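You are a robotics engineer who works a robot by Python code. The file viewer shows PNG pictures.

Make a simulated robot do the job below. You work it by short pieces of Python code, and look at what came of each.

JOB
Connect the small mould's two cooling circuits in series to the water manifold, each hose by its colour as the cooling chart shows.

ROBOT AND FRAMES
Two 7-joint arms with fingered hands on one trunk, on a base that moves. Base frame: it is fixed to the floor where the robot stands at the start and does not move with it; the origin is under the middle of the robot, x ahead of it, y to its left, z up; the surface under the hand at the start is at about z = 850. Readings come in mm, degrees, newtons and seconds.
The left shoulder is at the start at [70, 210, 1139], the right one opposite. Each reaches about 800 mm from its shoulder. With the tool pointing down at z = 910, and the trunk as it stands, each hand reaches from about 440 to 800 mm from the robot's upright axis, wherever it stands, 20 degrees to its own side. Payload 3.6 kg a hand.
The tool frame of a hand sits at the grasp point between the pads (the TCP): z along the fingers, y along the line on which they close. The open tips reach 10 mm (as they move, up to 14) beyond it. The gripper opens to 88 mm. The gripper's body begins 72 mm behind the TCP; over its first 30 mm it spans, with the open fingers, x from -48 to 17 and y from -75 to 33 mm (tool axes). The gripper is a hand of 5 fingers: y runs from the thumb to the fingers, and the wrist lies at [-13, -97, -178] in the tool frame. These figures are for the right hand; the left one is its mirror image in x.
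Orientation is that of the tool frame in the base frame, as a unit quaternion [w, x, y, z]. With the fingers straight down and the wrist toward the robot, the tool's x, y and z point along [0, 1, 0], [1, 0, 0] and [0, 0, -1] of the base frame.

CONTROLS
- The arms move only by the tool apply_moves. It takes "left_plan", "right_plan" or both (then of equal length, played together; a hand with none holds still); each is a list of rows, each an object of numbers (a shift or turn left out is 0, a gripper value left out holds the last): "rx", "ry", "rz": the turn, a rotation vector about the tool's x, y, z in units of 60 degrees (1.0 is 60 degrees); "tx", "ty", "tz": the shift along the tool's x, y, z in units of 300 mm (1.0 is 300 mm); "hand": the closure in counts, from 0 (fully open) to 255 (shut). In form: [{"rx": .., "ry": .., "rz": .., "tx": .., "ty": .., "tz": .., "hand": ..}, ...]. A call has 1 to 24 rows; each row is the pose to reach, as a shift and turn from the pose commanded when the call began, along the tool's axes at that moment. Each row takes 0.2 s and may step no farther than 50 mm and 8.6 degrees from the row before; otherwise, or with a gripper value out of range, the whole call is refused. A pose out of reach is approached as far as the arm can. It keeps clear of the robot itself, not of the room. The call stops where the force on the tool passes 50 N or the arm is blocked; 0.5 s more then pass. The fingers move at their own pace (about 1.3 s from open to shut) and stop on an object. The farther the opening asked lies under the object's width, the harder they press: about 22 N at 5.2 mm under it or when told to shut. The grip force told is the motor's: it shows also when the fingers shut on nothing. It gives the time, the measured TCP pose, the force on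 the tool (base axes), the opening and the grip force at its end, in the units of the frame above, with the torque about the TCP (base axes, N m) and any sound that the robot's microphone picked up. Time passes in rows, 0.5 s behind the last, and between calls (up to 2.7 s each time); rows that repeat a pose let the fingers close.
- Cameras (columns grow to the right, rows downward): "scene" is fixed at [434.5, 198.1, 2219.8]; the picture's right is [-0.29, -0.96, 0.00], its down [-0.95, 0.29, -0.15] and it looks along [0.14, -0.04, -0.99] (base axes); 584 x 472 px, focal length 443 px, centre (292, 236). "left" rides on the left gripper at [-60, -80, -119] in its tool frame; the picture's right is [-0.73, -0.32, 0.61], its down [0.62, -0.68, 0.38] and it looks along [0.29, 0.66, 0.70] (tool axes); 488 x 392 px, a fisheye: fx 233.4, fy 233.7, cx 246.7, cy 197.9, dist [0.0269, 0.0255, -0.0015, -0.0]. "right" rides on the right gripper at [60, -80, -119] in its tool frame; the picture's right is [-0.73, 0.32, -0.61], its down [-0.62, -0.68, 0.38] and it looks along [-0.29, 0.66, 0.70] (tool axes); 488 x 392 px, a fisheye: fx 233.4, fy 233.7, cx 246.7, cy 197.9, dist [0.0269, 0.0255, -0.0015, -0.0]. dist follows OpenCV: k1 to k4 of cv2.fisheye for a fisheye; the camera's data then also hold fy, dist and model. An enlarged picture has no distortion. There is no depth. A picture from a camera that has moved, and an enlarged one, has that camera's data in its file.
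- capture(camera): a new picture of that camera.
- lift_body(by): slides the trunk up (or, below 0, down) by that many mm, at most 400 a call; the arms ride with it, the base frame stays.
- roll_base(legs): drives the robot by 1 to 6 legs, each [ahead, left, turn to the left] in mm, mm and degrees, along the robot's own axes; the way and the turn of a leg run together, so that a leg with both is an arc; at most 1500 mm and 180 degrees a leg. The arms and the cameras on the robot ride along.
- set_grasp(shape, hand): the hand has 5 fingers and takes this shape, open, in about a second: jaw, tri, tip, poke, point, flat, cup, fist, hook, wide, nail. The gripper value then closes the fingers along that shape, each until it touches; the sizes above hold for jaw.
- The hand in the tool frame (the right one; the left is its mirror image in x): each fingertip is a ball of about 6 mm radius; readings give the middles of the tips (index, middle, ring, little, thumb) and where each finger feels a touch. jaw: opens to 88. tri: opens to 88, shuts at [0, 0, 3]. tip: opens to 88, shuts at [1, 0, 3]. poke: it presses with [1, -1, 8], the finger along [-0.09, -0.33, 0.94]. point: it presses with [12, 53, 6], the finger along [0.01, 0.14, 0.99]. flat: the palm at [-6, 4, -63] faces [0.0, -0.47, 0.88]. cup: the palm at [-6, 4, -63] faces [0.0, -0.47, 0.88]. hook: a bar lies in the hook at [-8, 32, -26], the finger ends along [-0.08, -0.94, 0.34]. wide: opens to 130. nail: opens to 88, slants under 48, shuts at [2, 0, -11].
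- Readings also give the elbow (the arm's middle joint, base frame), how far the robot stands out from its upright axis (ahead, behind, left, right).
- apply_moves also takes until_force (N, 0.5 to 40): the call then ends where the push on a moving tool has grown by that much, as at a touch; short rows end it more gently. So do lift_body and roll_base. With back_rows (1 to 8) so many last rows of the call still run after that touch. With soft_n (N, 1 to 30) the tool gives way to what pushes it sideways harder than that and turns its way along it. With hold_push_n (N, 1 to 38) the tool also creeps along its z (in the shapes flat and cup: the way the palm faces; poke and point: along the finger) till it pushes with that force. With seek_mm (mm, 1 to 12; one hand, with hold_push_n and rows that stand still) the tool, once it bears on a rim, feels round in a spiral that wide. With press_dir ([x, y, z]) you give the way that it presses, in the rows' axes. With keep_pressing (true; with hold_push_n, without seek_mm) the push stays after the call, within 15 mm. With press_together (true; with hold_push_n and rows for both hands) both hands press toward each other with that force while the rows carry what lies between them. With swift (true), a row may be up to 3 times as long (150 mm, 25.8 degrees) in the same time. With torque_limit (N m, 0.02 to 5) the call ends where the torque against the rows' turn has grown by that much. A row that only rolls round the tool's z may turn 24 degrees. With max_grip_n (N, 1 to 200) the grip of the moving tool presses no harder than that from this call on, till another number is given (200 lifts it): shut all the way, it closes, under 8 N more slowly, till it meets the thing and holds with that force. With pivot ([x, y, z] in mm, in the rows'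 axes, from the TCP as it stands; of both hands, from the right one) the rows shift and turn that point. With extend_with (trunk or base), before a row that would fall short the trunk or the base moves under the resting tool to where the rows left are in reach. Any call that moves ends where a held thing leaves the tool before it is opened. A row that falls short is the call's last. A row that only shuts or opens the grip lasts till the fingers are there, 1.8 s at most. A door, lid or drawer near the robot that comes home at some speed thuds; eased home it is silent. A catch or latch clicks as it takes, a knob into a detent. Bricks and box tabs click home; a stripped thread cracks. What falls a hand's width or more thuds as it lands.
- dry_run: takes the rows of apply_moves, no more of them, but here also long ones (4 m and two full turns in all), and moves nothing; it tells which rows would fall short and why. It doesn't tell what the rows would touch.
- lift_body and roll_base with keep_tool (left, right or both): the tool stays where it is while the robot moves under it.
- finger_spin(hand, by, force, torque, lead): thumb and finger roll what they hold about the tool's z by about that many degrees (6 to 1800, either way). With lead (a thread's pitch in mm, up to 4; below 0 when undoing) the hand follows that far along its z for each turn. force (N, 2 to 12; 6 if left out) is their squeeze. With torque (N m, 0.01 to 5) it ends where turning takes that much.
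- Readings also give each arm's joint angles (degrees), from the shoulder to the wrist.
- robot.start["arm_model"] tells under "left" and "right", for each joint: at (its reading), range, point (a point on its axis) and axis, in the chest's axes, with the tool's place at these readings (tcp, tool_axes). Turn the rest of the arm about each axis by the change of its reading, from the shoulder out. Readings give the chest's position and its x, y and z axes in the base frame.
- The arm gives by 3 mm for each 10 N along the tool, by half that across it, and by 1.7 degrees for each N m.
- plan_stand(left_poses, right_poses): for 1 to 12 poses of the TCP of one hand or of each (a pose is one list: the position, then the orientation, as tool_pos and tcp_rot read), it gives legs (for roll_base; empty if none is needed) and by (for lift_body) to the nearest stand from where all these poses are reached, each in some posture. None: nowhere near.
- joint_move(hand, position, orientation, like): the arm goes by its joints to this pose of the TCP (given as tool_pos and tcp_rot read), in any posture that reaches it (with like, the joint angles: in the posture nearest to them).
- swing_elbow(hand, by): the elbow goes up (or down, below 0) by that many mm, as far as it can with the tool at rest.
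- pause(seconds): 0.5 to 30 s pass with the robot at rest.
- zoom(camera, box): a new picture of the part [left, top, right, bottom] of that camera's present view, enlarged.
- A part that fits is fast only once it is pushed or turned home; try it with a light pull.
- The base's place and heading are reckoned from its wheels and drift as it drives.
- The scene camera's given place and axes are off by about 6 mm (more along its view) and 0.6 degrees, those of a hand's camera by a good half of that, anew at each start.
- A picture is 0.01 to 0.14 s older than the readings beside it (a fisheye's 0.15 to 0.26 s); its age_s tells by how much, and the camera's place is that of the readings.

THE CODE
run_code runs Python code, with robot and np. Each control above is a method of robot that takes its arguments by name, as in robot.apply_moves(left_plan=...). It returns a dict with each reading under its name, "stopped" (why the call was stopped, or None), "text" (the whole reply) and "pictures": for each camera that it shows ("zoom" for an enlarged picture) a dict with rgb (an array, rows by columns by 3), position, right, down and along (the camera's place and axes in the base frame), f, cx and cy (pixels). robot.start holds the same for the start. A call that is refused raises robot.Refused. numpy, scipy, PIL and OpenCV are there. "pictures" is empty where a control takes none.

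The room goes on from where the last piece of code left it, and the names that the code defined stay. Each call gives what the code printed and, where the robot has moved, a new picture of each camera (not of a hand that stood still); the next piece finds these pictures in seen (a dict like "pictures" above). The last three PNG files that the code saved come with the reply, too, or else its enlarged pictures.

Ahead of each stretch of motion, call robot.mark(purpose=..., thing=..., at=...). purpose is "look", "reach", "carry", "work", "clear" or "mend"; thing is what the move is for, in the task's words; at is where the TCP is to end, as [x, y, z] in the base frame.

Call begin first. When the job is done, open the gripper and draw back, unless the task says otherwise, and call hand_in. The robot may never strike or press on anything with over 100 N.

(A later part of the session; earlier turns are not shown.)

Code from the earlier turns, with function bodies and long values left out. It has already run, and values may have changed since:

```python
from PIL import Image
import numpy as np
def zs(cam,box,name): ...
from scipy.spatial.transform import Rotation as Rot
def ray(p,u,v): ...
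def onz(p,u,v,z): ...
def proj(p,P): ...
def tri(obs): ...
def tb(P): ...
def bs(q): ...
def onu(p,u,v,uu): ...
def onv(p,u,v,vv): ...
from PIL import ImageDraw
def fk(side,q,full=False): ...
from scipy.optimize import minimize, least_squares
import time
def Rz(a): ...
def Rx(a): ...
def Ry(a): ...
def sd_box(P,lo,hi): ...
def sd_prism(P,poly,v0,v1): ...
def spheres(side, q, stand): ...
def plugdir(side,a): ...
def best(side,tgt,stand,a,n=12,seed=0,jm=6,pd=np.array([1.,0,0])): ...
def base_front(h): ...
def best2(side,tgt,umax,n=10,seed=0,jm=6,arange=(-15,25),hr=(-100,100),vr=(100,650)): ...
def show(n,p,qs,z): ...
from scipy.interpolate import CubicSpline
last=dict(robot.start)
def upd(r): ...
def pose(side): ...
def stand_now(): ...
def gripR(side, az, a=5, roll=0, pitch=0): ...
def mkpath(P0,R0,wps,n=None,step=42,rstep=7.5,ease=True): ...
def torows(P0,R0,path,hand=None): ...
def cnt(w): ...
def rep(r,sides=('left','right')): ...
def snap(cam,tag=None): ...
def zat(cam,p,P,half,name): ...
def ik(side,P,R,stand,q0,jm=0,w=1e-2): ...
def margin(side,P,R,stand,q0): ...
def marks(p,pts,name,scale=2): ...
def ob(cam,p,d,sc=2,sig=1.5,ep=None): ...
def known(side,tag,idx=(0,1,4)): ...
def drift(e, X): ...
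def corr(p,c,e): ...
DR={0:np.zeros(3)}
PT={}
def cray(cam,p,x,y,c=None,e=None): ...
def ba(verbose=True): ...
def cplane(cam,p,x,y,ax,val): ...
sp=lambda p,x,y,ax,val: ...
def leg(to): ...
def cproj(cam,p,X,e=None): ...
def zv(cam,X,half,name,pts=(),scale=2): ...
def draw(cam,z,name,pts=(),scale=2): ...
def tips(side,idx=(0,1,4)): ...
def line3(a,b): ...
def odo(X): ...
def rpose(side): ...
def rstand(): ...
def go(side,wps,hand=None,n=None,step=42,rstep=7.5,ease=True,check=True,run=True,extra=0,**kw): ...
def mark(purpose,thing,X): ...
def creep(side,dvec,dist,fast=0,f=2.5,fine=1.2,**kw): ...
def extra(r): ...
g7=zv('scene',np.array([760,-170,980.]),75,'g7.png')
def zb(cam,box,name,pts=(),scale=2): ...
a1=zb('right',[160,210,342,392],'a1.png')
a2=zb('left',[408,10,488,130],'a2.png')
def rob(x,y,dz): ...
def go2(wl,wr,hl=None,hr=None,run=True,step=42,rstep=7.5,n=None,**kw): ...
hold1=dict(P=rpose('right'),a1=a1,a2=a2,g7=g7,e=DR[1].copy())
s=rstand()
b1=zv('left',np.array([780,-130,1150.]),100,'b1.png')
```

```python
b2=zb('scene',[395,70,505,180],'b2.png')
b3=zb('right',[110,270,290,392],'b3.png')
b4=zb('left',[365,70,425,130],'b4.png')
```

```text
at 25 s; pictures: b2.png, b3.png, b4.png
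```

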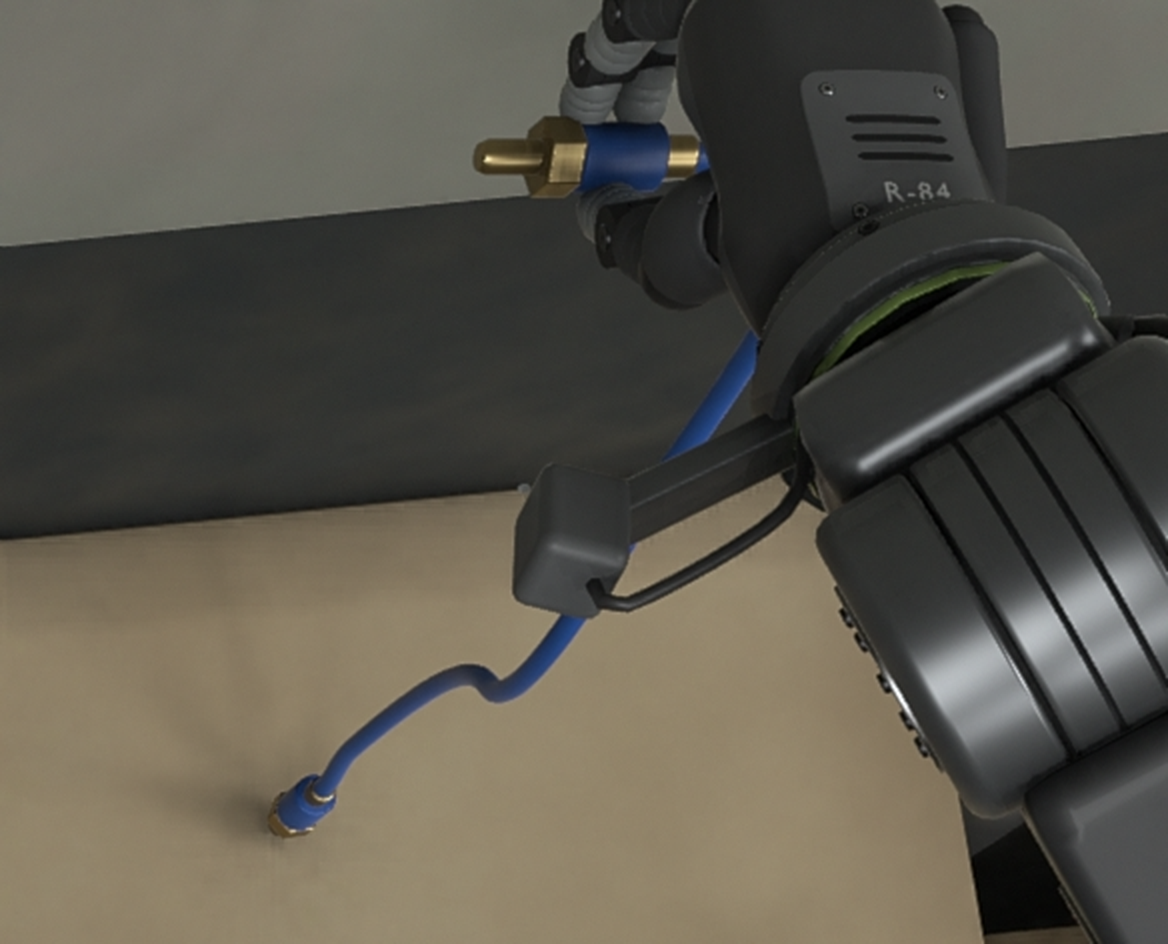

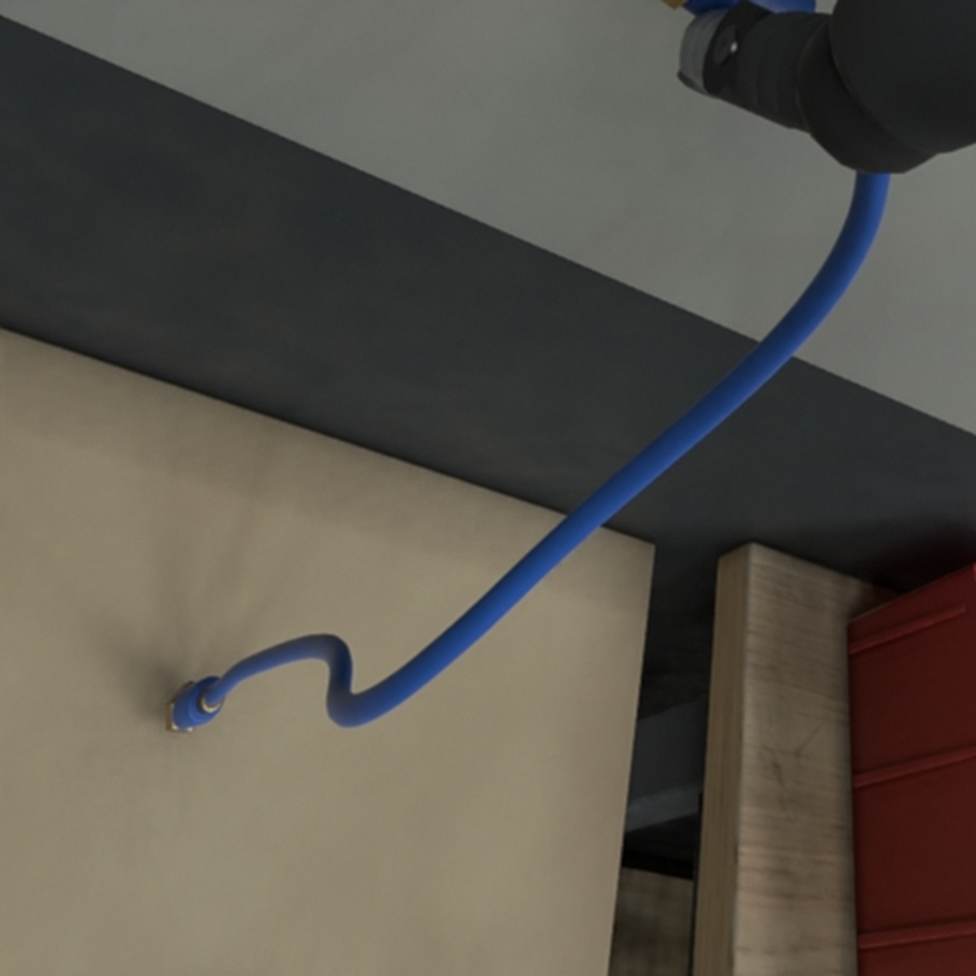

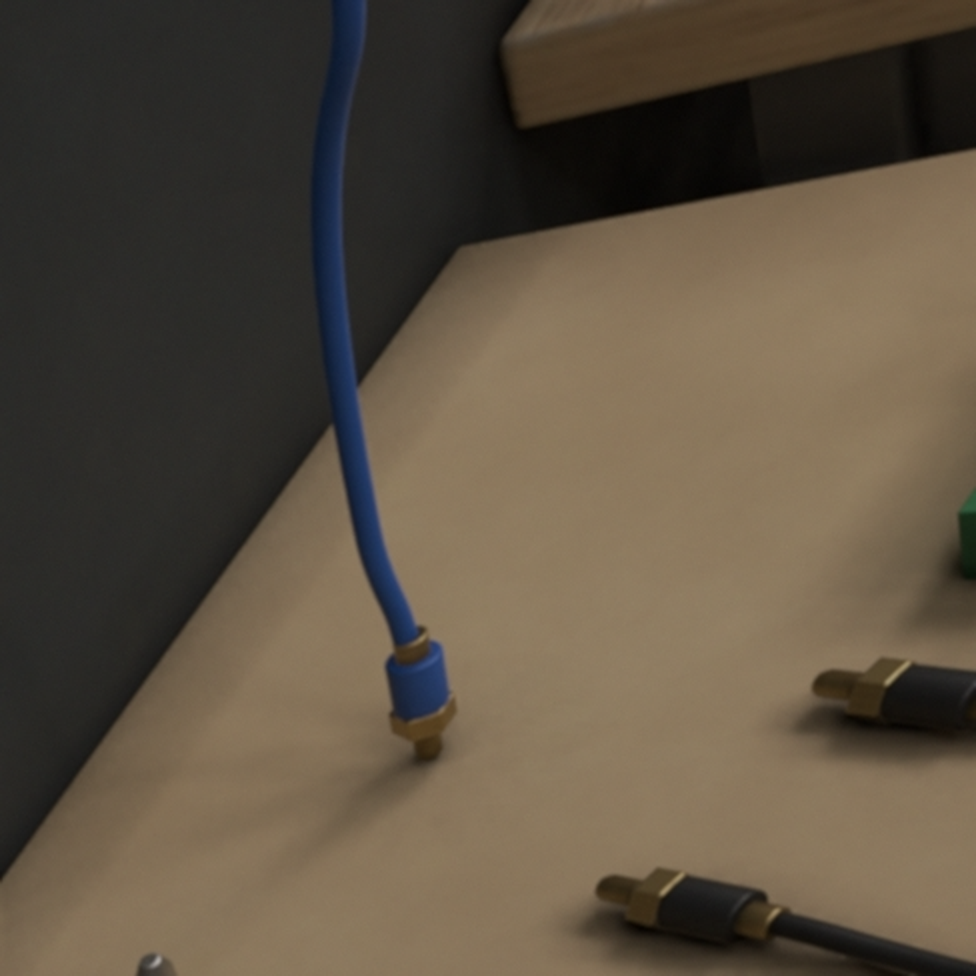

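```python
def ctri(obs):
    A=np.zeros((3,3));b=np.zeros(3);rs=[]
    for cam,p,x,y in obs:
        o,d=cray(cam,p,x/2,y/2);M=np.eye(3)-np.outer(d,d);A+=M;b+=M@o;rs.append((o,M))
    X=np.linalg.solve(A,b);return X,np.array([np.linalg.norm(M@(X-o)) for o,M in rs])
print('free barb',ctri([('scene',b2,322,793),('right',b3,212,699),('left',b4,408,638)]))
print('held tip',ctri([('scene',b2,478,157),('left',b1,157,426)]),rpose('right')[0])
class Rod:
    # frame: x along the hose away from the held plug; rest bend about local z (sign sg)
    def __init__(s,leg,r,sg,EI,Wp,GJ=0.8,ds=17):
        L=2*leg+np.pi*r;s.N=N=int(round(L/ds));s.ds=L/N;s.EI=EI;s.Wp=Wp;s.GJ=GJ
        sm=(np.arange(N)+.5)*s.ds;ang=np.clip((sm-leg)/r,0,np.pi);s.k0=np.zeros((N+1,3));s.k0[:,2]=sg*np.diff(np.r_[0,ang,np.pi])
        s.len=np.r_[np.full(N,s.ds),50.];s.x=np.zeros((N+1)*3);s.R0=Rot.from_rotvec(s.k0).as_matrix()
    def kin(s,x,P0,F0):
        Q=Rot.from_rotvec(x.reshape(-1,3)).as_matrix();F=F0;Fs=[];Gs=[];P=[P0]
        for i in range(s.N+1):
            G=F@s.R0[i];F=G@Q[i];Gs.append(G);Fs.append(F);P.append(P[-1]+F[:,0]*s.len[i])
        return np.array(P),np.array(Fs),np.array(Gs)
    def en(s,x,P0,F0,sdf,pin):
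        P,Fs,Gs=s.kin(x,P0,F0);w=x.reshape(-1,3);k=s.EI/s.ds*np.array([s.GJ,1,1])
        m=np.r_[0,np.full(s.N-1,s.ds),s.ds/2+s.Wp*.52,s.Wp*.48];E=.5*(k*w*w).sum()+m@P[:,2];g=np.zeros_like(P);g[:,2]=m
        rad=np.r_[np.full(s.N,3.3),7.5,7.5]
        if sdf is not None:
            d=sdf(P)-rad;ix=np.where(d<0)[0]
            if len(ix):
                n=np.array([sdf(P[ix]+e*.05)-sdf(P[ix]-e*.05) for e in np.eye(3)]).T/.1;E+=20*(d[ix]**2).sum();g[ix]+=40*d[ix,None]*n
        for i,X,kk in pin:
            dd=(P[i]-X)*kk;E+=.5*(dd*(P[i]-X)).sum();g[i]+=dd
        cs=np.cumsum(g[::-1],0)[::-1];cm=np.cumsum(np.cross(P,g)[::-1],0)[::-1]
        M=cm[1:]-np.cross(P[:-1],cs[1:]);Ml=np.einsum('nij,ni->nj',Gs,M)
        c1=np.cross(w,Ml);gr=k*w+Ml-.5*c1+np.cross(w,c1)/6
        return E/1e4,gr.ravel()/1e4
    def solve(s,P0,F0,sdf=None,pin=(),it=1500):
        r=minimize(s.en,s.x,args=(P0,F0,sdf,pin),jac=True,method='L-BFGS-B',options={'maxiter':it,'maxcor':40,'ftol':1e-13,'gtol':1e-4});s.x=r.x
        return s.kin(s.x,P0,F0)[0]
def clamp(side,P,R,a=6):
    p=plugdir(side,a);x=-R@p;y=R[:,1];c=P+R@np.array([0,0,2.5]);return c+x*20,np.array([x,y,np.cross(x,y)]).T   # sg=+1: other leg on the finger side
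Pn,Rn=rpose('right');P1,R1_=hold1['P']
c2={'scene':(b2,[(752,340),(680,450),(570,625),(505,692),(472,672),(400,712),(340,762),(322,793)]),
    'right':(b3,[(873,180),(830,285),(740,382),(620,485),(480,615),(400,682),(350,712),(338,660),(315,642),(250,668),(212,699)]),
    'left':(b1,[(205,382),(245,415),(280,490),(318,555),(335,620),(333,690),(350,762)])}
c1={'right':(a1,[(635,320),(672,440),(660,600),(652,780),(600,650),(500,485),(380,340),(285,240),(240,183)]),'left':(a2,[(976,507),(800,595),(700,645),(628,678)]),'scene':(g7,[(530,490),(430,468),(357,443)])}
def resid(P,cs):
    Pf=CubicSpline(np.arange(len(P)-1),P[:-1])(np.linspace(0,len(P)-2,400));out=[]
    for cam,(p,qs) in cs.items():
        for q in qs:
            o,d=cray(cam,p,q[0]/2,q[1]/2);w=Pf-o;out.append(np.linalg.norm(w-np.outer(w@d,d),axis=1).min())
    return np.array(out)
fb2=ctri([('scene',b2,322,793),('right',b3,212,699),('left',b4,408,638)])[0]
fb1=ctri([('scene',g7,357,443),('right',a1,240,183),('left',a2,628,678)])[0];ft1=ctri([('scene',g7,256,427),('right',a1,150,106),('left',a2,552,717)])[0];print(fb1,ft1)
floor=lambda P:P[:,2]-850.5
t=time.time()
for EI in(3e5,6e5,1.2e6,2.4e6):
  for Wp in(100,300,700):
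    rod=Rod(209,40,1,EI,Wp)
    A=rod.solve(*clamp('right',P1,R1_),floor,pin=[(-2,fb1,np.array([1,1,0])*3.),(-1,ft1,np.array([1,1,0])*3.)],it=500);r1=resid(A,c1)
    B=rod.solve(*clamp('right',Pn,Rn),floor,pin=[(-2,fb2,np.array([1,1,0])*1.)],it=500);r2=resid(B,c2)
    print(EI,Wp,np.sqrt((r1**2).mean()).round(1),np.sqrt((r2**2).mean()).round(1),B[-2],B[-1],round(time.time()-t))
```

```text
free barb (array([ 767.8, -146.6,  894.1]), array([0.8, 0.4, 0.4]))
held tip (array([ 767.5,  -42.5, 1396.1]), array([0.9, 0.9])) [ 763.3  -69.3 1398.9]
[ 824.3 -102.   854. ] [836.4 -52.1 855.8]
300000.0 100 25.6 19.9 [ 770.1 -158.3  880.6] [ 770.4 -201.3  855. ] 1
300000.0 300 25.5 20.9 [ 769.2 -153.   874.8] [ 772.5 -197.3  851.7] 2
300000.0 700 25.4 22.9 [ 767.7 -144.   867.5] [ 773.6 -188.5  845.7] 2
600000.0 100 22.4 8.0 [ 786.1 -162.8  892.7] [ 806.2 -187.8  854.4] 3
600000.0 300 22.4 9.3 [ 780.2 -161.   886.2] [ 797.  -192.2  850.9] 3
600000.0 700 22.3 13.2 [ 772.8 -154.6  877.1] [ 784.1 -190.7  844.4] 3
1200000.0 100 19.5 12.4 [ 786.  -153.   904.3] [ 796.1 -153.   855.4] 4
1200000.0 300 19.3 10.4 [ 784.4 -152.8  899.8] [ 796.1 -153.9  851.2] 4
1200000.0 700 19.1 6.4 [ 781. -152.  891.] [ 796.  -156.8  843.6] 4
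2400000.0 100 11.6 21.9 [ 787.1 -156.1  926. ] [ 796.4 -152.   877. ] 4
2400000.0 300 12.3 14.5 [ 776.3 -157.4  906.4] [ 781.2 -156.6  856.6] 4
2400000.0 700 11.8 11.0 [ 772.6 -155.4  899. ] [ 776.7 -155.3  849.2] 4
at 25 s; pictures: none, as the robot has not moved
```

```python
res=[]
t=time.time()
for GJ in(0.4,0.8,1.5,3):
 for EI in(1.5e6,2.5e6,4e6,7e6):
  for Wp in(300,700,1400):
    rod=Rod(209,40,1,EI,Wp,GJ)
    A=rod.solve(*clamp('right',P1,R1_),floor,pin=[(-2,fb1,np.array([20,20,0])),(-1,ft1,np.array([20,20,0]))],it=600);r1=resid(A,c1)
    B=rod.solve(*clamp('right',Pn,Rn),None,pin=[(-2,fb2,np.array([.3,.3,0]))],it=600);r2=resid(B,c2)
    res.append((float(np.sqrt((r1**2).mean()+(r2**2).mean()+((B[-2,2]-fb2[2])/3)**2).round(1)),GJ,EI,Wp,float(np.sqrt((r1**2).mean()).round(1)),float(np.sqrt((r2**2).mean()).round(1)),B[-2].round(0).tolist()))
res.sort()
for x in res[:12]:print(x)
print(time.time()-t)
```

```text
(7.1, 3, 4000000.0, 1400, 4.3, 4.8, [761.0, -148.0, 885.0])
(7.4, 1.5, 2500000.0, 700, 5.5, 4.2, [764.0, -149.0, 886.0])
(7.9, 0.8, 2500000.0, 700, 5.8, 4.6, [765.0, -148.0, 886.0])
(7.9, 1.5, 4000000.0, 1400, 5.4, 4.9, [761.0, -148.0, 885.0])
(8.4, 3, 2500000.0, 700, 6.9, 4.0, [764.0, -149.0, 886.0])
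(8.8, 0.4, 2500000.0, 700, 5.2, 6.7, [765.0, -146.0, 887.0])
(9.8, 0.8, 4000000.0, 1400, 7.7, 5.3, [761.0, -147.0, 885.0])
(10.6, 0.4, 2500000.0, 1400, 4.6, 6.9, [761.0, -134.0, 874.0])
(11.0, 0.8, 2500000.0, 1400, 4.8, 7.2, [761.0, -134.0, 874.0])
(11.1, 1.5, 2500000.0, 1400, 4.9, 7.4, [761.0, -134.0, 874.0])
(11.8, 3, 2500000.0, 1400, 6.2, 7.5, [761.0, -134.0, 874.0])
(12.1, 0.4, 4000000.0, 1400, 9.3, 7.1, [761.0, -146.0, 886.0])
10.29719877243042
at 25 s; pictures: none, as the robot has not moved
```

```python
def env(P,solid=False):
    d=np.minimum(sd_box(P,(343,-396,700),(888,920,850.5)),sd_box(P,(731,588,700),(882,891,1001)))
    d=np.minimum(d,sd_box(P,(731,359,700),(802,529,951)))
    d=np.minimum(d,sd_prism(P,[(450,850),(600,1121),(613,1119),(466,850)],483,904))
    for v0 in(530,845):d=np.minimum(d,sd_prism(P,[(457,850),(600,1100),(645,850)],v0,v0+14))
    return d
def sim(rod,side,poses,mu=0.7,sdf=env,it=250,anchor=None):
    out=[]
    for P,R in poses:
        c=clamp(side,P,R);pin=[]
        if anchor is not None:pin=[(-2,anchor[0],np.array([6,6,0.])),(-1,anchor[1],np.array([6,6,0.]))]
        for k in range(3):
            X=rod.solve(*c,sdf,pin=pin,it=it);nf=np.maximum(0,40*(7.5-sdf(X[-2:])))
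            if nf.sum()<1:anchor=None;pin=[];break
            if anchor is None:anchor=X[-2:].copy()
            sl=False
            for j in(0,1):
                dd=X[-2+j]-anchor[j];dd[2]=0;lim=mu*(nf[j] if nf.min()<1 else nf.sum()/2)/6*(1 if nf.min()<1 else 0.5);n=np.linalg.norm(dd)
                if n>lim+.5:anchor[j]=X[-2+j]-dd/n*lim;sl=True
            pin=[(-2+j,anchor[j],np.array([6,6,0.])*(nf[j]>1)) for j in(0,1)]
            if not sl:break
        out.append(X)
    return out,anchor
def plot(curves,name,extra_pts=None):
    im=Image.new('RGB',(1300,900),'white');d=ImageDraw.Draw(im)
    top=lambda p:(950-p[1],920-p[0]);side=lambda p:(700+(p[0]-350),880-(p[2]-840));fr=lambda p:(950-p[1],890-(p[2]-840)*0.45)
    for lo,hi in[((731,588,850),(882,891,1001)),((731,359,850),(802,529,951)),((457,483,850),(610,904,851))]:
        a,b=top(lo),top(hi);d.rectangle([min(a[0],b[0]),min(a[1],b[1]),max(a[0],b[0]),max(a[1],b[1])],outline='gray')
        a,b=side(lo),side(hi);d.rectangle([min(a[0],b[0]),min(a[1],b[1]),max(a[0],b[0]),max(a[1],b[1])],outline='gray')
    d.line([side((457,0,850)),side((610,0,1118)),side((652,0,850))],fill='gray');d.line([side((350,0,850)),side((890,0,850))],fill='gray')
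    for k in('bp1','bp2'):x,y=top(PT[k]);d.ellipse([x-3,y-3,x+3,y+3],fill='black')
    for i,X in enumerate(curves):
        t=i/max(1,len(curves)-1);c=(int(220*(1-t)),int(180*(1-t)),255 if t<1 else 150)
        for f in(top,side):d.line([f(p) for p in X[:-1]],fill=c,width=3 if t==1 else 1);d.line([f(p) for p in X[-2:]],fill='red',width=4 if t==1 else 2)
    im.save(name)
t=time.time()
for nm,(lu,lv) in{'s1.png':(790,900),'s2.png':(790,720)}.items():
    rod=Rod(209,40,1,2.8e6,750,1.2);rod.solve(*clamp('right',Pn+[0,0,200],Rn))
    R_a=gripR('right',110,6,-50);P_a=np.array([lu,lv,1590.])
    wp=[(np.array([lu-50,lv-40,1450.]),gripR('right',90,6,-35)),(np.array([720,(lv+484)/2-60,1200.]),gripR('right',40,6,10)),(np.array([690,484,960.]),gripR('right',0,6,40)),(np.array([700,484,901.]),gripR('right',0,6,45))]
    cur,an=sim(rod,'right',[(P_a,R_a)]+mkpath(P_a,R_a,wp,n=26,ease=False));plot(cur[::2],nm)
    print(nm,cur[0][-2:],cur[-1][-2:],time.time()-t)
```

```text
s1.png [[ 826.7  822.3 1078.9]
 [ 827.8  821.7 1028.9]] [[707.7 757.9 848.9]
 [739.2 796.2 842.3]] 20.23863959312439
s2.png [[ 826.7  642.3 1078.9]
 [ 827.8  641.7 1028.9]] [[701.2 528.8 850.9]
 [742.2 557.3 848.8]] 40.57116889953613
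at 25 s; pictures: s1.png, s2.png
```

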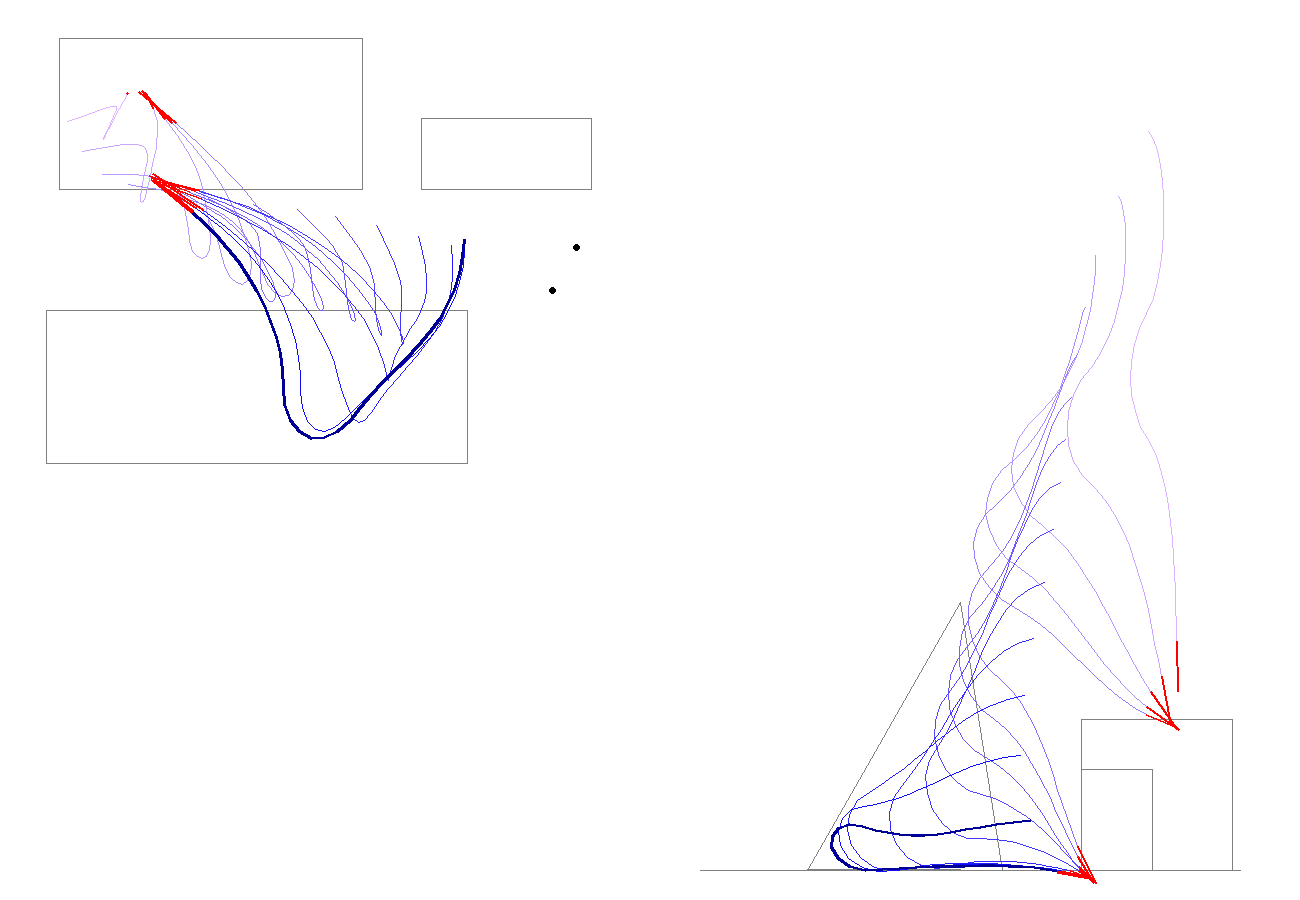

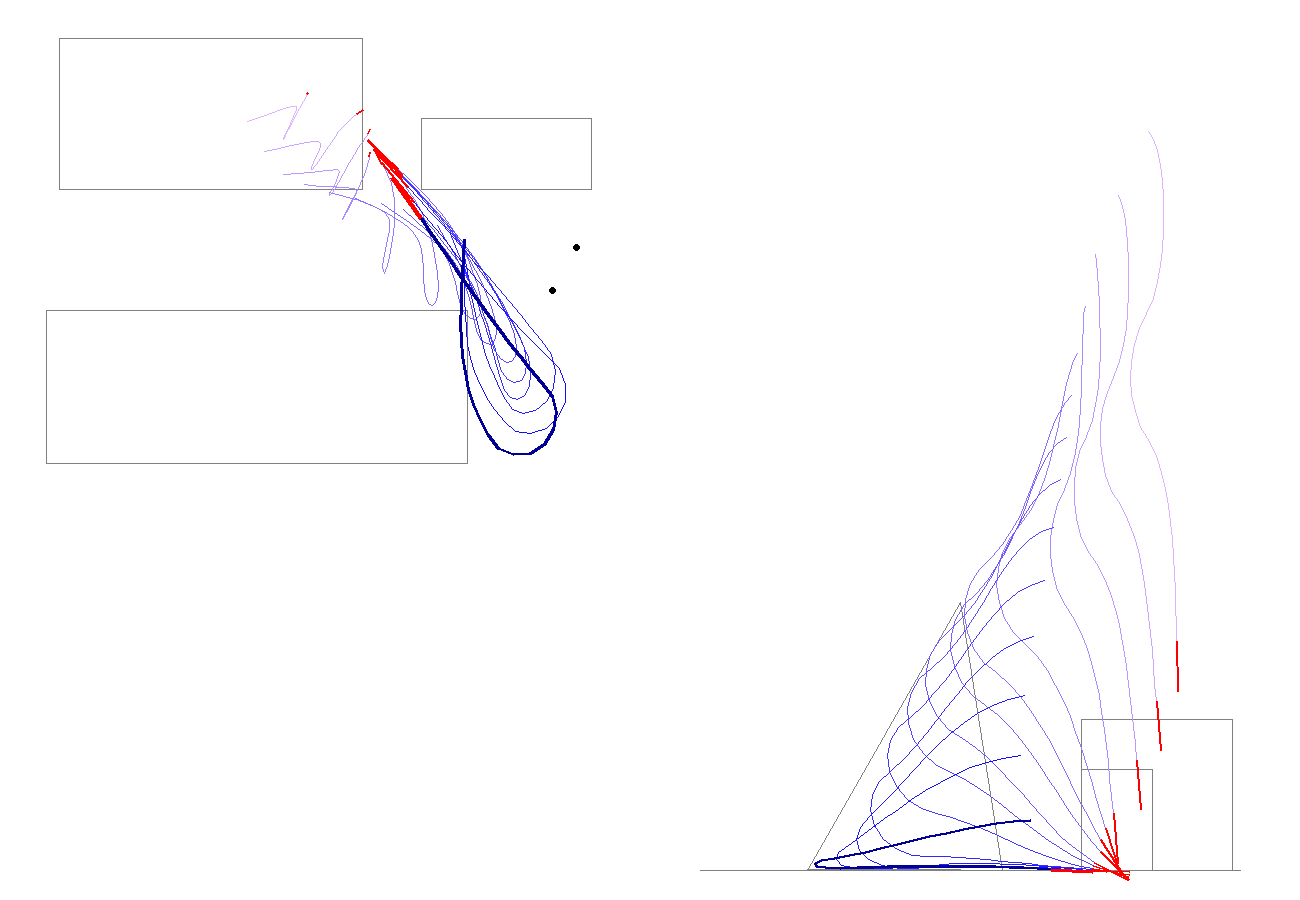

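```python
def sd_obox(P,c,az,half):
    return sd_box((P-np.array(c))@Rz(az),-np.array(half,float),np.array(half,float))
def sd_pin(P,c,r=3):
    return np.hypot(np.hypot(P[:,0]-c[0],P[:,1]-c[1]),np.maximum(0,P[:,2]-c[2]))-r
def env(P):
    ds=[P[:,2]-850.5,sd_box(P,(731,588,700),(882,891,1001)),sd_box(P,(731,359,700),(802,529,951)),
        sd_prism(P,[(420,850),(580,1121),(613,1119),(466,850)],483,904),
        sd_obox(P,(651,385,820),-29,(41,31,42)),sd_obox(P,(525,400,820),-29,(50,14,67)),sd_box(P,(546,137,700),(650,281,890)),sd_box(P,(390,139,700),(492,280,890))]
    for v0 in(530,840):ds.append(sd_prism(P,[(457,850),(600,1100),(645,850)],v0,v0+24))
    return np.min(ds,0)
KC=300
def en(s,x,P0,F0,sdf,pin,xp=None):
    P,Fs,Gs=s.kin(x,P0,F0);w=x.reshape(-1,3);k=s.EI/s.ds*np.array([s.GJ,1,1])
    m=np.r_[0,np.full(s.N-1,s.ds),s.ds/2+s.Wp*.52,s.Wp*.48];E=.5*(k*w*w).sum()+m@P[:,2];g=np.zeros_like(P);g[:,2]=m
    rad=np.r_[np.full(s.N,3.3),7.5,7.5]
    if sdf is not None:
        D=sdf(np.vstack([P,P+[.02,0,0],P+[0,.02,0],P+[0,0,.02]])).reshape(4,-1);d=np.minimum(D[0]-rad,0);n=(D[1:]-D[0]).T/.02
        E+=.5*KC*(d**2).sum();g+=KC*d[:,None]*n
    for i,X,kk in pin:
        dd=(P[i]-X)*kk;E+=.5*(dd*(P[i]-X)).sum();g[i]+=dd
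    if xp is not None:
        Pp,fr=xp;dd=P-Pp;n=np.sqrt((dd**2).sum(1)+.25);E+=(fr*n).sum()+.02*(dd**2).sum();g+=(fr/n)[:,None]*dd+.04*dd
    cs=np.cumsum(g[::-1],0)[::-1];cm=np.cumsum(np.cross(P,g)[::-1],0)[::-1]
    M=cm[1:]-np.cross(P[:-1],cs[1:]);Ml=np.einsum('nij,ni->nj',Gs,M)
    c1=np.cross(w,Ml);gr=k*w+Ml-.5*c1+np.cross(w,c1)/6
    return E/1e4,gr.ravel()/1e4
def stepsim(s,P0,F0,sdf,Pp,mu,iters=12):
    # Gauss-Newton on joint turns, with Coulomb friction from the last step's normal forces
    rad=np.r_[np.full(s.N,3.3),7.5,7.5];fr=mu*getattr(s,'nf',np.zeros(s.N+2));n=s.N+1
    k=np.tile(s.EI/s.ds*np.array([s.GJ,1,1]),n);mask=(np.arange(n+1)[:,None]>np.arange(n)[None,:])
    for it in range(iters):
        E,g=en(s,s.x,P0,F0,sdf,(),(Pp,fr));P,Fs,Gs=s.kin(s.x,P0,F0)
        r=(P[:,None,:]-P[None,:-1,:])*mask[:,:,None]
        J=np.cross(Gs.transpose(0,2,1)[None],r[:,:,None,:]).reshape(n+1,3*n,3)
        D=sdf(np.vstack([P,P+[.02,0,0],P+[0,.02,0],P+[0,0,.02]])).reshape(4,-1);act=D[0]-rad<.3;nn=(D[1:]-D[0]).T/.02
        W=(fr/np.sqrt(((P-Pp)**2).sum(1)+.25)+.06)[:,None,None]*np.eye(3)+KC*act[:,None,None]*nn[:,:,None]*nn[:,None,:]
        JW=np.einsum('pia,pab->pib',J,W);H=np.diag(k*1.3)+JW.transpose(1,0,2).reshape(3*n,-1)@J.transpose(1,0,2).reshape(3*n,-1).T
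        dx=-np.linalg.solve(H,g*1e4);mv=np.abs(np.einsum('pia,i->pa',J,dx)).max();al=min(1,8/max(mv,1e-6))
        for _ in range(6):
            if en(s,s.x+al*dx,P0,F0,sdf,(),(Pp,fr))[0]<E:s.x=s.x+al*dx;break
            al*=.4
        if mv<.1:break
    P=s.kin(s.x,P0,F0)[0];s.nf=.5*getattr(s,'nf',0)+.5*np.minimum(KC*np.maximum(0,rad-sdf(P)),1500);return P
def sim(rod,side,poses,mu=0.7,sdf=env):
    out=[];Pp=rod.kin(rod.x,*clamp(side,*poses[0]))[0]
    for P,R in poses:Pp=stepsim(rod,*clamp(side,P,R),sdf,Pp,mu);out.append(Pp)
    return out
t=time.time()
for nm,(lu,lv) in{'s1.png':(780,320),'s2.png':(830,290)}.items():
    R_a=gripR('right',70,6,-10);P_a=np.array([lu,lv,1430.])
    rod=Rod(209,40,1,2.8e6,750,1.2);rod.solve(*clamp('right',P_a,R_a))
    wp=[(np.array([lu-20,lv+10,1360.]),gripR('right',60,6,-5)),(np.array([700,400,1150.]),gripR('right',25,6,25)),(np.array([670,470,980.]),gripR('right',0,6,42)),(np.array([700,484,901.]),gripR('right',0,6,45))]
    cur=sim(rod,'right',[(P_a,R_a)]+mkpath(P_a,R_a,wp,n=100,ease=False));plot(cur[::10],nm)
    print(nm,cur[0][-2:],cur[-1][-2:],time.time()-t)
```

```text
s1.png [[761.4 241.5 919.4]
 [762.4 240.9 869.4]] [[686.4 286.  854.7]
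 [723.7 252.7 855.7]] 9.623814821243286
s2.png [[811.4 211.5 919.4]
 [812.4 210.9 869.4]] [[729.8 250.8 853. ]
 [761.7 212.3 853.9]] 19.17473316192627
at 25 s; pictures: s1.png, s2.png
```

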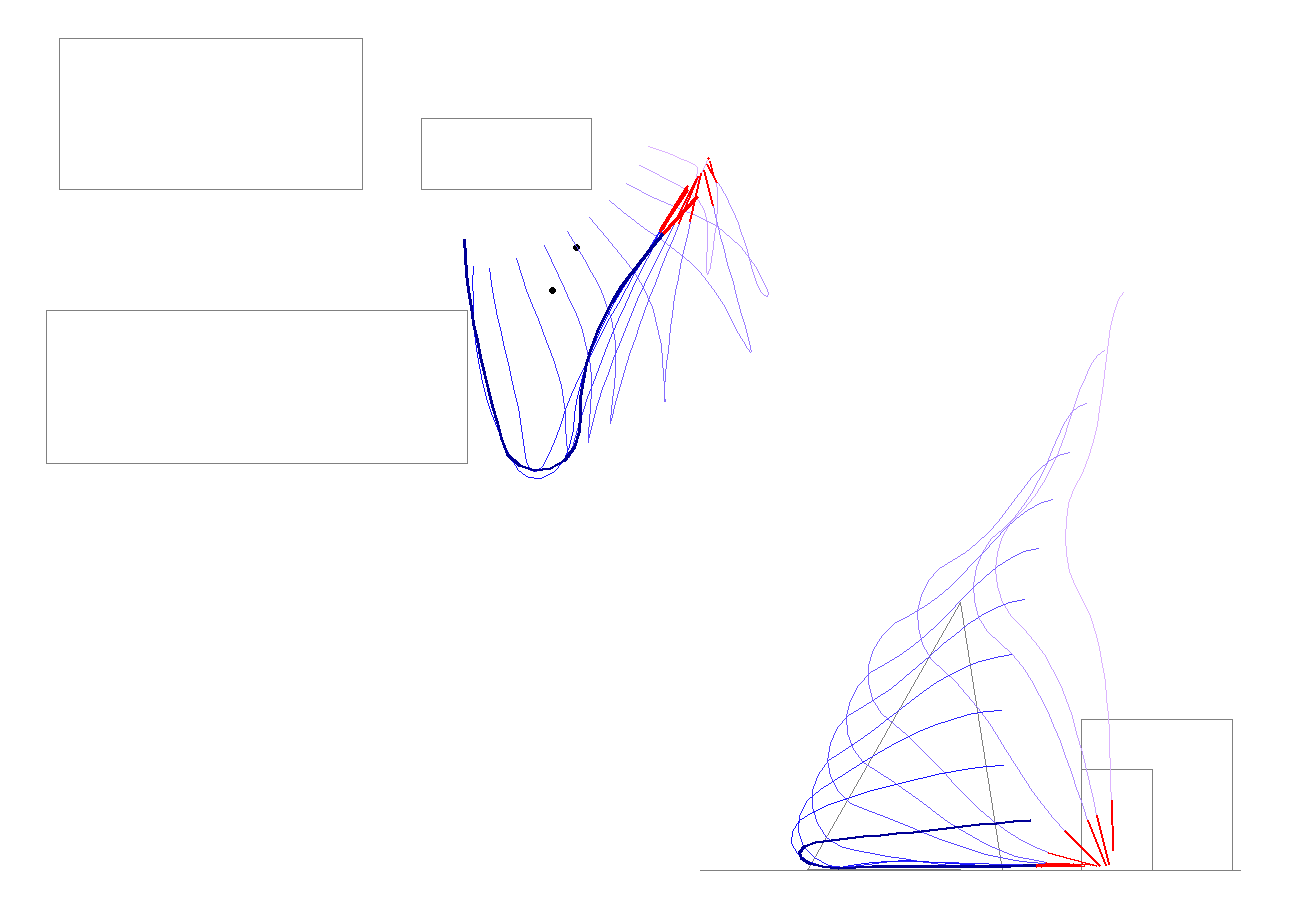

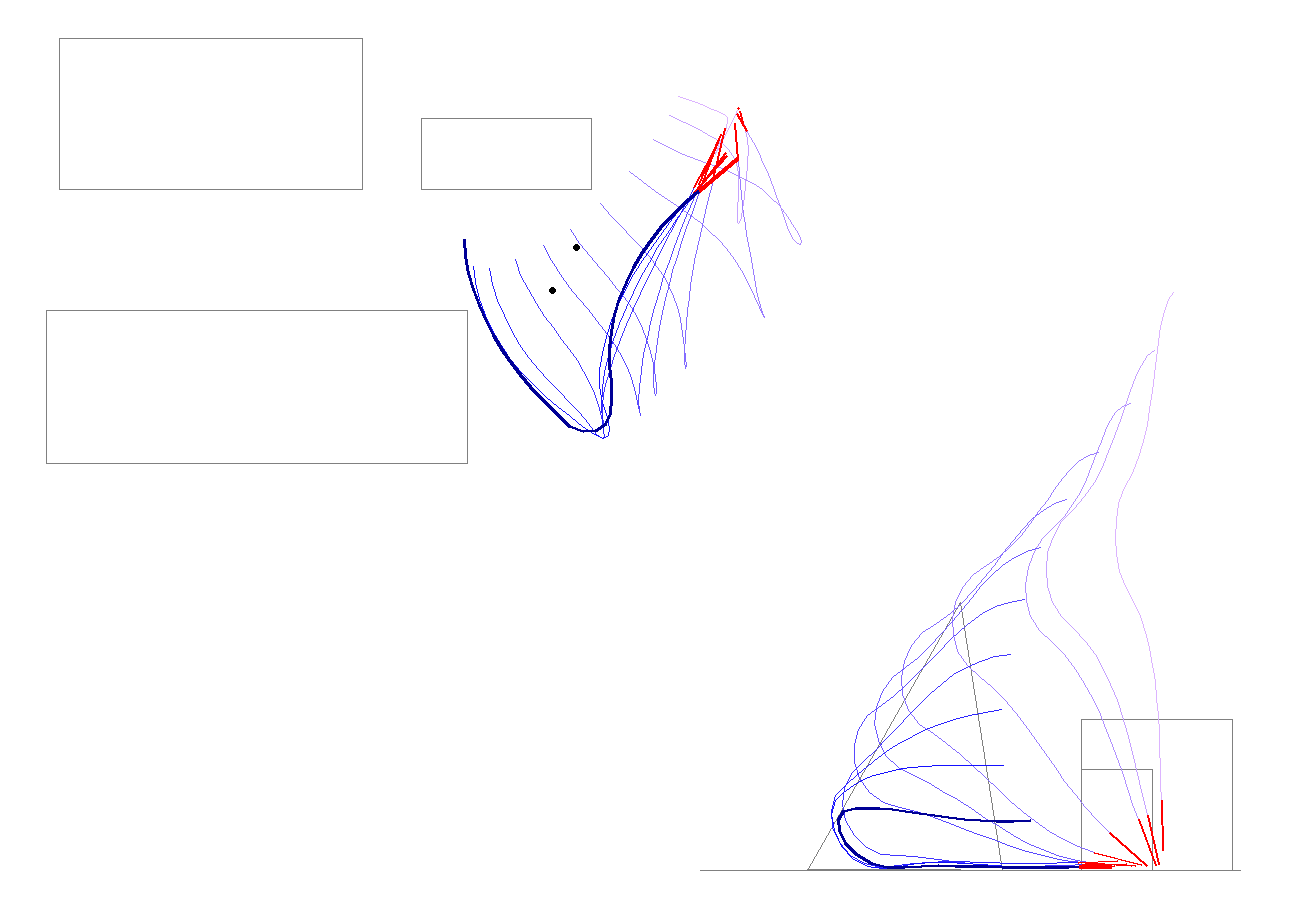

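```python
Fp=np.array([712,484.5,901.]);qn=[70,20,-75,50,75,-70,125]
for stand in [(50,440,15,1230),(50,440,15,1290),(40,450,25,1230),(40,450,25,1290),(40,450,25,1350)]:
  for roll in(48,58):
    print(stand,roll,margin('right',Fp,gripR('right',0,6,roll),stand,qn))
def virt(P,R,stand):
    s=rstand();Rr=Rz(s[2]-stand[2]);return Rr@(np.array(P,float)-np.array([stand[0],stand[1],stand[3]]))+np.array([s[0],s[1],s[3]]),Rr@R
def dry(side,seq):
    P0,R0=rpose(side);path=[virt(*x) for x in seq]
    return robot.dry_run(**{side+'_plan':torows(P0,R0,path)})['text'].split('\n')[0]
s=rstand();st1=(40,450,25,1393);st2=(40,450,25,1290)
seq=[([765,-70,1540],gripR('right',84,6,-35),s),([800,310,1500],gripR('right',70,6,-20),st1),([780,330,1360],gripR('right',60,6,-5),st1),([700,400,1150],gripR('right',25,6,25),st1),
     ([700,400,1047],gripR('right',25,6,25),st2),([660,470,960],gripR('right',0,6,48),st2),(Fp,gripR('right',0,6,48),st2)]
print(dry('right',seq))
```

```text
(50, 440, 15, 1230) 48 (27.6, [88.0, 22.0, -119.0, 56.0, 112.0, -53.0, 138.0], 23)
(50, 440, 15, 1230) 58 (33.2, [85.0, 27.0, -114.0, 59.0, 115.0, -48.0, 131.0], 22)
(50, 440, 15, 1290) 48 (30.2, [79.0, 18.0, -117.0, 46.0, 110.0, -51.0, 133.0], 23)
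(50, 440, 15, 1290) 58 (35.5, [76.0, 22.0, -111.0, 48.0, 116.0, -45.0, 125.0], 22)
(40, 450, 25, 1230) 48 (28.8, [89.0, 40.0, -118.0, 69.0, 105.0, -52.0, 143.0], 23)
(40, 450, 25, 1230) 58 (34.7, [85.0, 45.0, -112.0, 70.0, 110.0, -46.0, 135.0], 22)
(40, 450, 25, 1290) 48 (32.5, [80.0, 37.0, -114.0, 60.0, 103.0, -48.0, 139.0], 23)
(40, 450, 25, 1290) 58 (38.3, [75.0, 41.0, -109.0, 61.0, 110.0, -43.0, 130.0], 22)
(40, 450, 25, 1350) 48 (35.7, [71.0, 31.0, -111.0, 48.0, 106.0, -45.0, 132.0], 23)
(40, 450, 25, 1350) 58 (40.7, [67.0, 34.0, -106.0, 47.0, 116.0, -40.0, 120.0], 22)
right hand would fall short: row 6, 7 (row 6: joint 1, 2 at its end (1 is at the shoulder); short by 20.0 mm and 6.0 degrees; another posture of the arm reaches the last pose; with extend_with the robot looks for a place from which the rows are in reach)
at 25 s; pictures: scene
```

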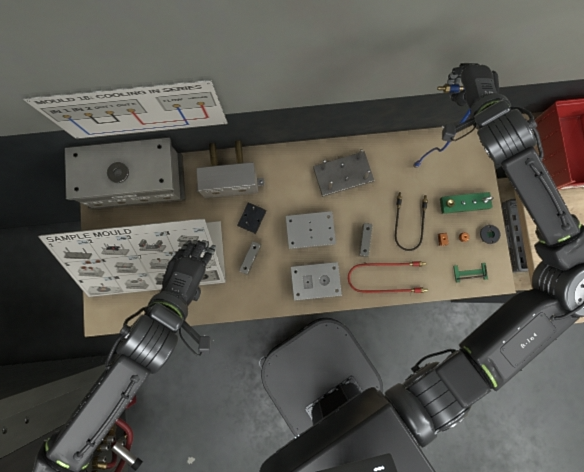

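```python
st1=(38,450,27,1393);st2=(38,450,27,1330)
for zl,rl,r2 in[(1540,-60,-50),(1540,-85,-70),(1530,-100,-80),(1530,-60,-80)]:
    seq=[([765,-70,zl],gripR('right',84,6,rl),s),([800,310,1500],gripR('right',70,6,r2),st1),([780,330,1360],gripR('right',60,6,r2/2),st1),([700,400,1150],gripR('right',25,6,25),st1),
     ([700,400,1087],gripR('right',25,6,25),st2),([660,470,960],gripR('right',0,6,48),st2),(Fp,gripR('right',0,6,48),st2)]
    print(zl,rl,r2,dry('right',seq)[:150])
```

```text
1540 -60 -50 every row is in reach
1540 -85 -70 right hand would fall short: row 6, 7 (row 6: joint 1, 2 at its end (1 is at the shoulder); short by 51.0 mm and 11.0 degrees; another posture of the 
1530 -100 -80 right hand would fall short: row 4, 5, 6, 7 (row 4: the arm would meet the robot's body; short by 113.0 mm and 36.0 degrees; another posture of the ar
1530 -60 -80 right hand would fall short: row 4, 5, 6, 7 (row 4: the arm would meet the robot's body; short by 113.0 mm and 36.0 degrees; another posture of the ar
at 25 s; pictures: scene
```

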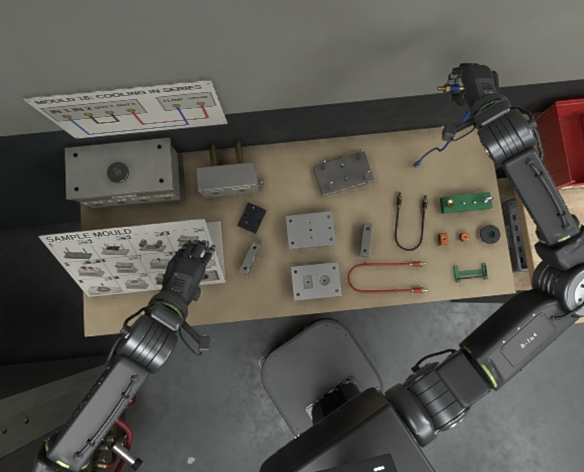

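```python
r=go('right',[(np.array([765,-70,1545.]),gripR('right',84,6,-60))],step=25);print(last['right_elbow'],last['left_elbow'])
s=rstand()
seq=[([800,310,1500],gripR('right',70,6,-50),st1),([780,330,1360],gripR('right',60,6,-25),st1),([700,400,1150],gripR('right',25,6,25),st1),
     ([700,400,1087],gripR('right',25,6,25),st2),([660,470,960],gripR('right',0,6,48),st2),(Fp,gripR('right',0,6,48),st2)]
print(dry('right',seq))
b5=zv('left',np.array([770,-130,1050.]),70,'b5.png',[np.array([770,-146,990.])])
```

```text
t 27.3 stopped None stand [  36.1  197.9   28.  1393.1]
right P [ 767.7  -71.6 1546.2] F [-0.4  0.  -0.3] w 8.9 g 22.0 q [-5.5, 86.7, 38.4, 102.2, 29.0, -46.0, 53.1]
 room [ 764.8  -70.8 1546.2] ['right_touch: [[5.8, 7.9, 1.7], [-4.4, 7.4, 3.0], -, -, [-0.8, -8.0, 3.3]]']
[306.8, -282.7, 1389.4] [232.1, 645.3, 1517.8]
right hand would fall short: row 5, 6 (row 5: joint 1, 2 at its end (1 is at the shoulder); short by 56.0 mm and 13.0 degrees; another posture of the arm reaches the last pose; with extend_with the robot looks for a place from which the rows are in reach)
at 28 s; pictures: scene, right, b5.png
```

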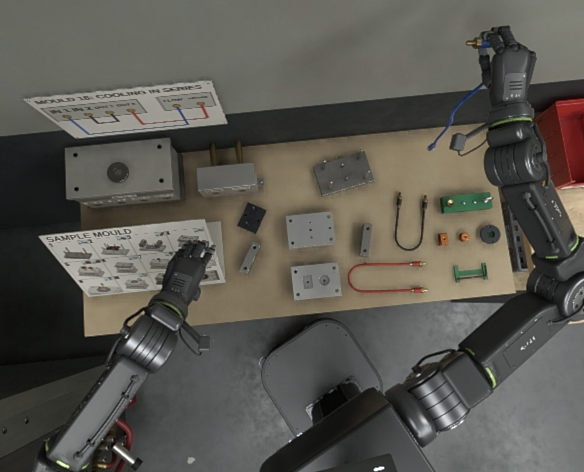

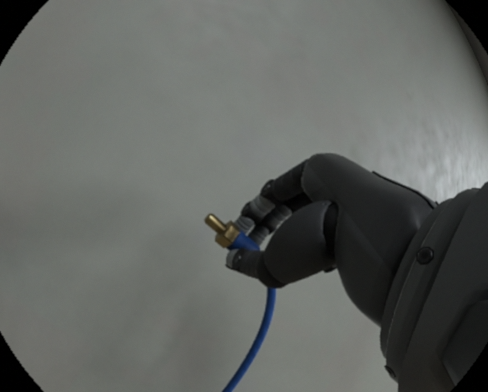

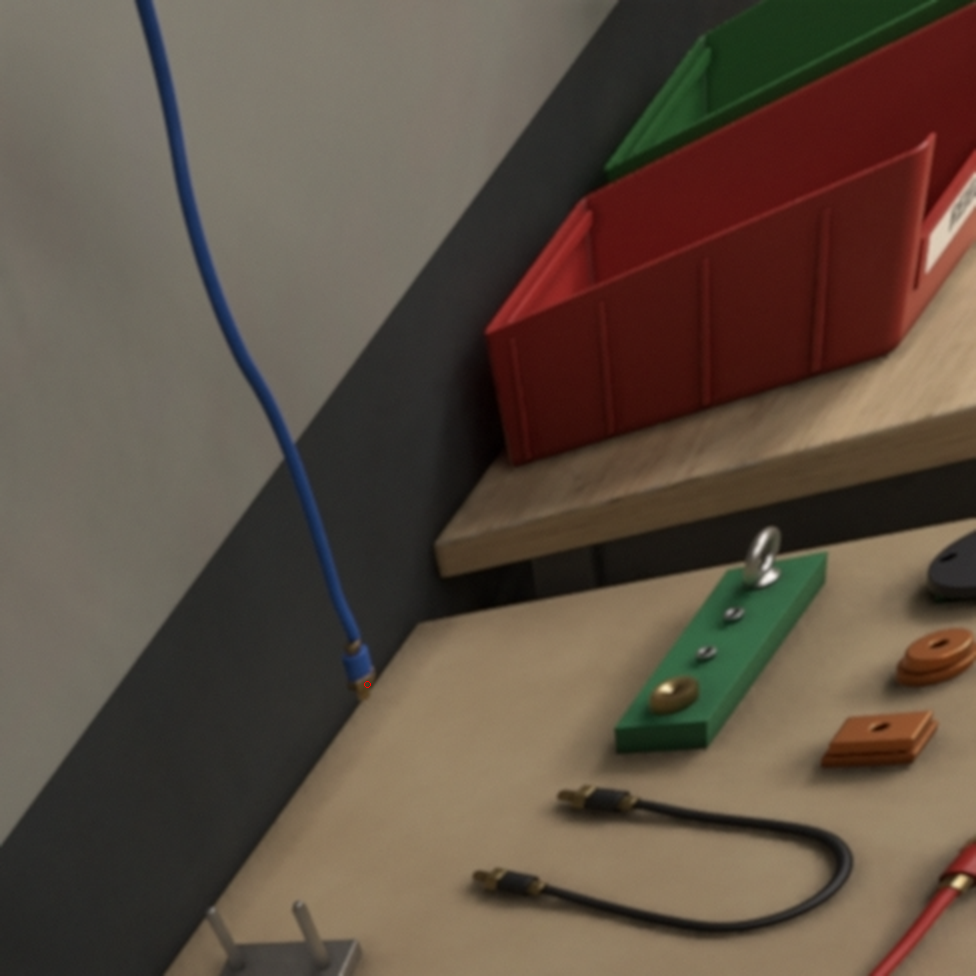

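```python
b6=zv('right',rpose('right')[0],55,'b6.png',tips('right'))
b7=zv('scene',rpose('right')[0],35,'b7.png',tips('right'))
print(last['right_fingertips'])
```

```text
[[6.1, 10.6, 3.8], [-4.4, 11.2, 3.5], [-21.0, -3.2, -55.2], [-30.6, -4.3, -60.3], [-0.5, -11.8, 1.9]]
at 33 s; pictures: b6.png, b7.png
```

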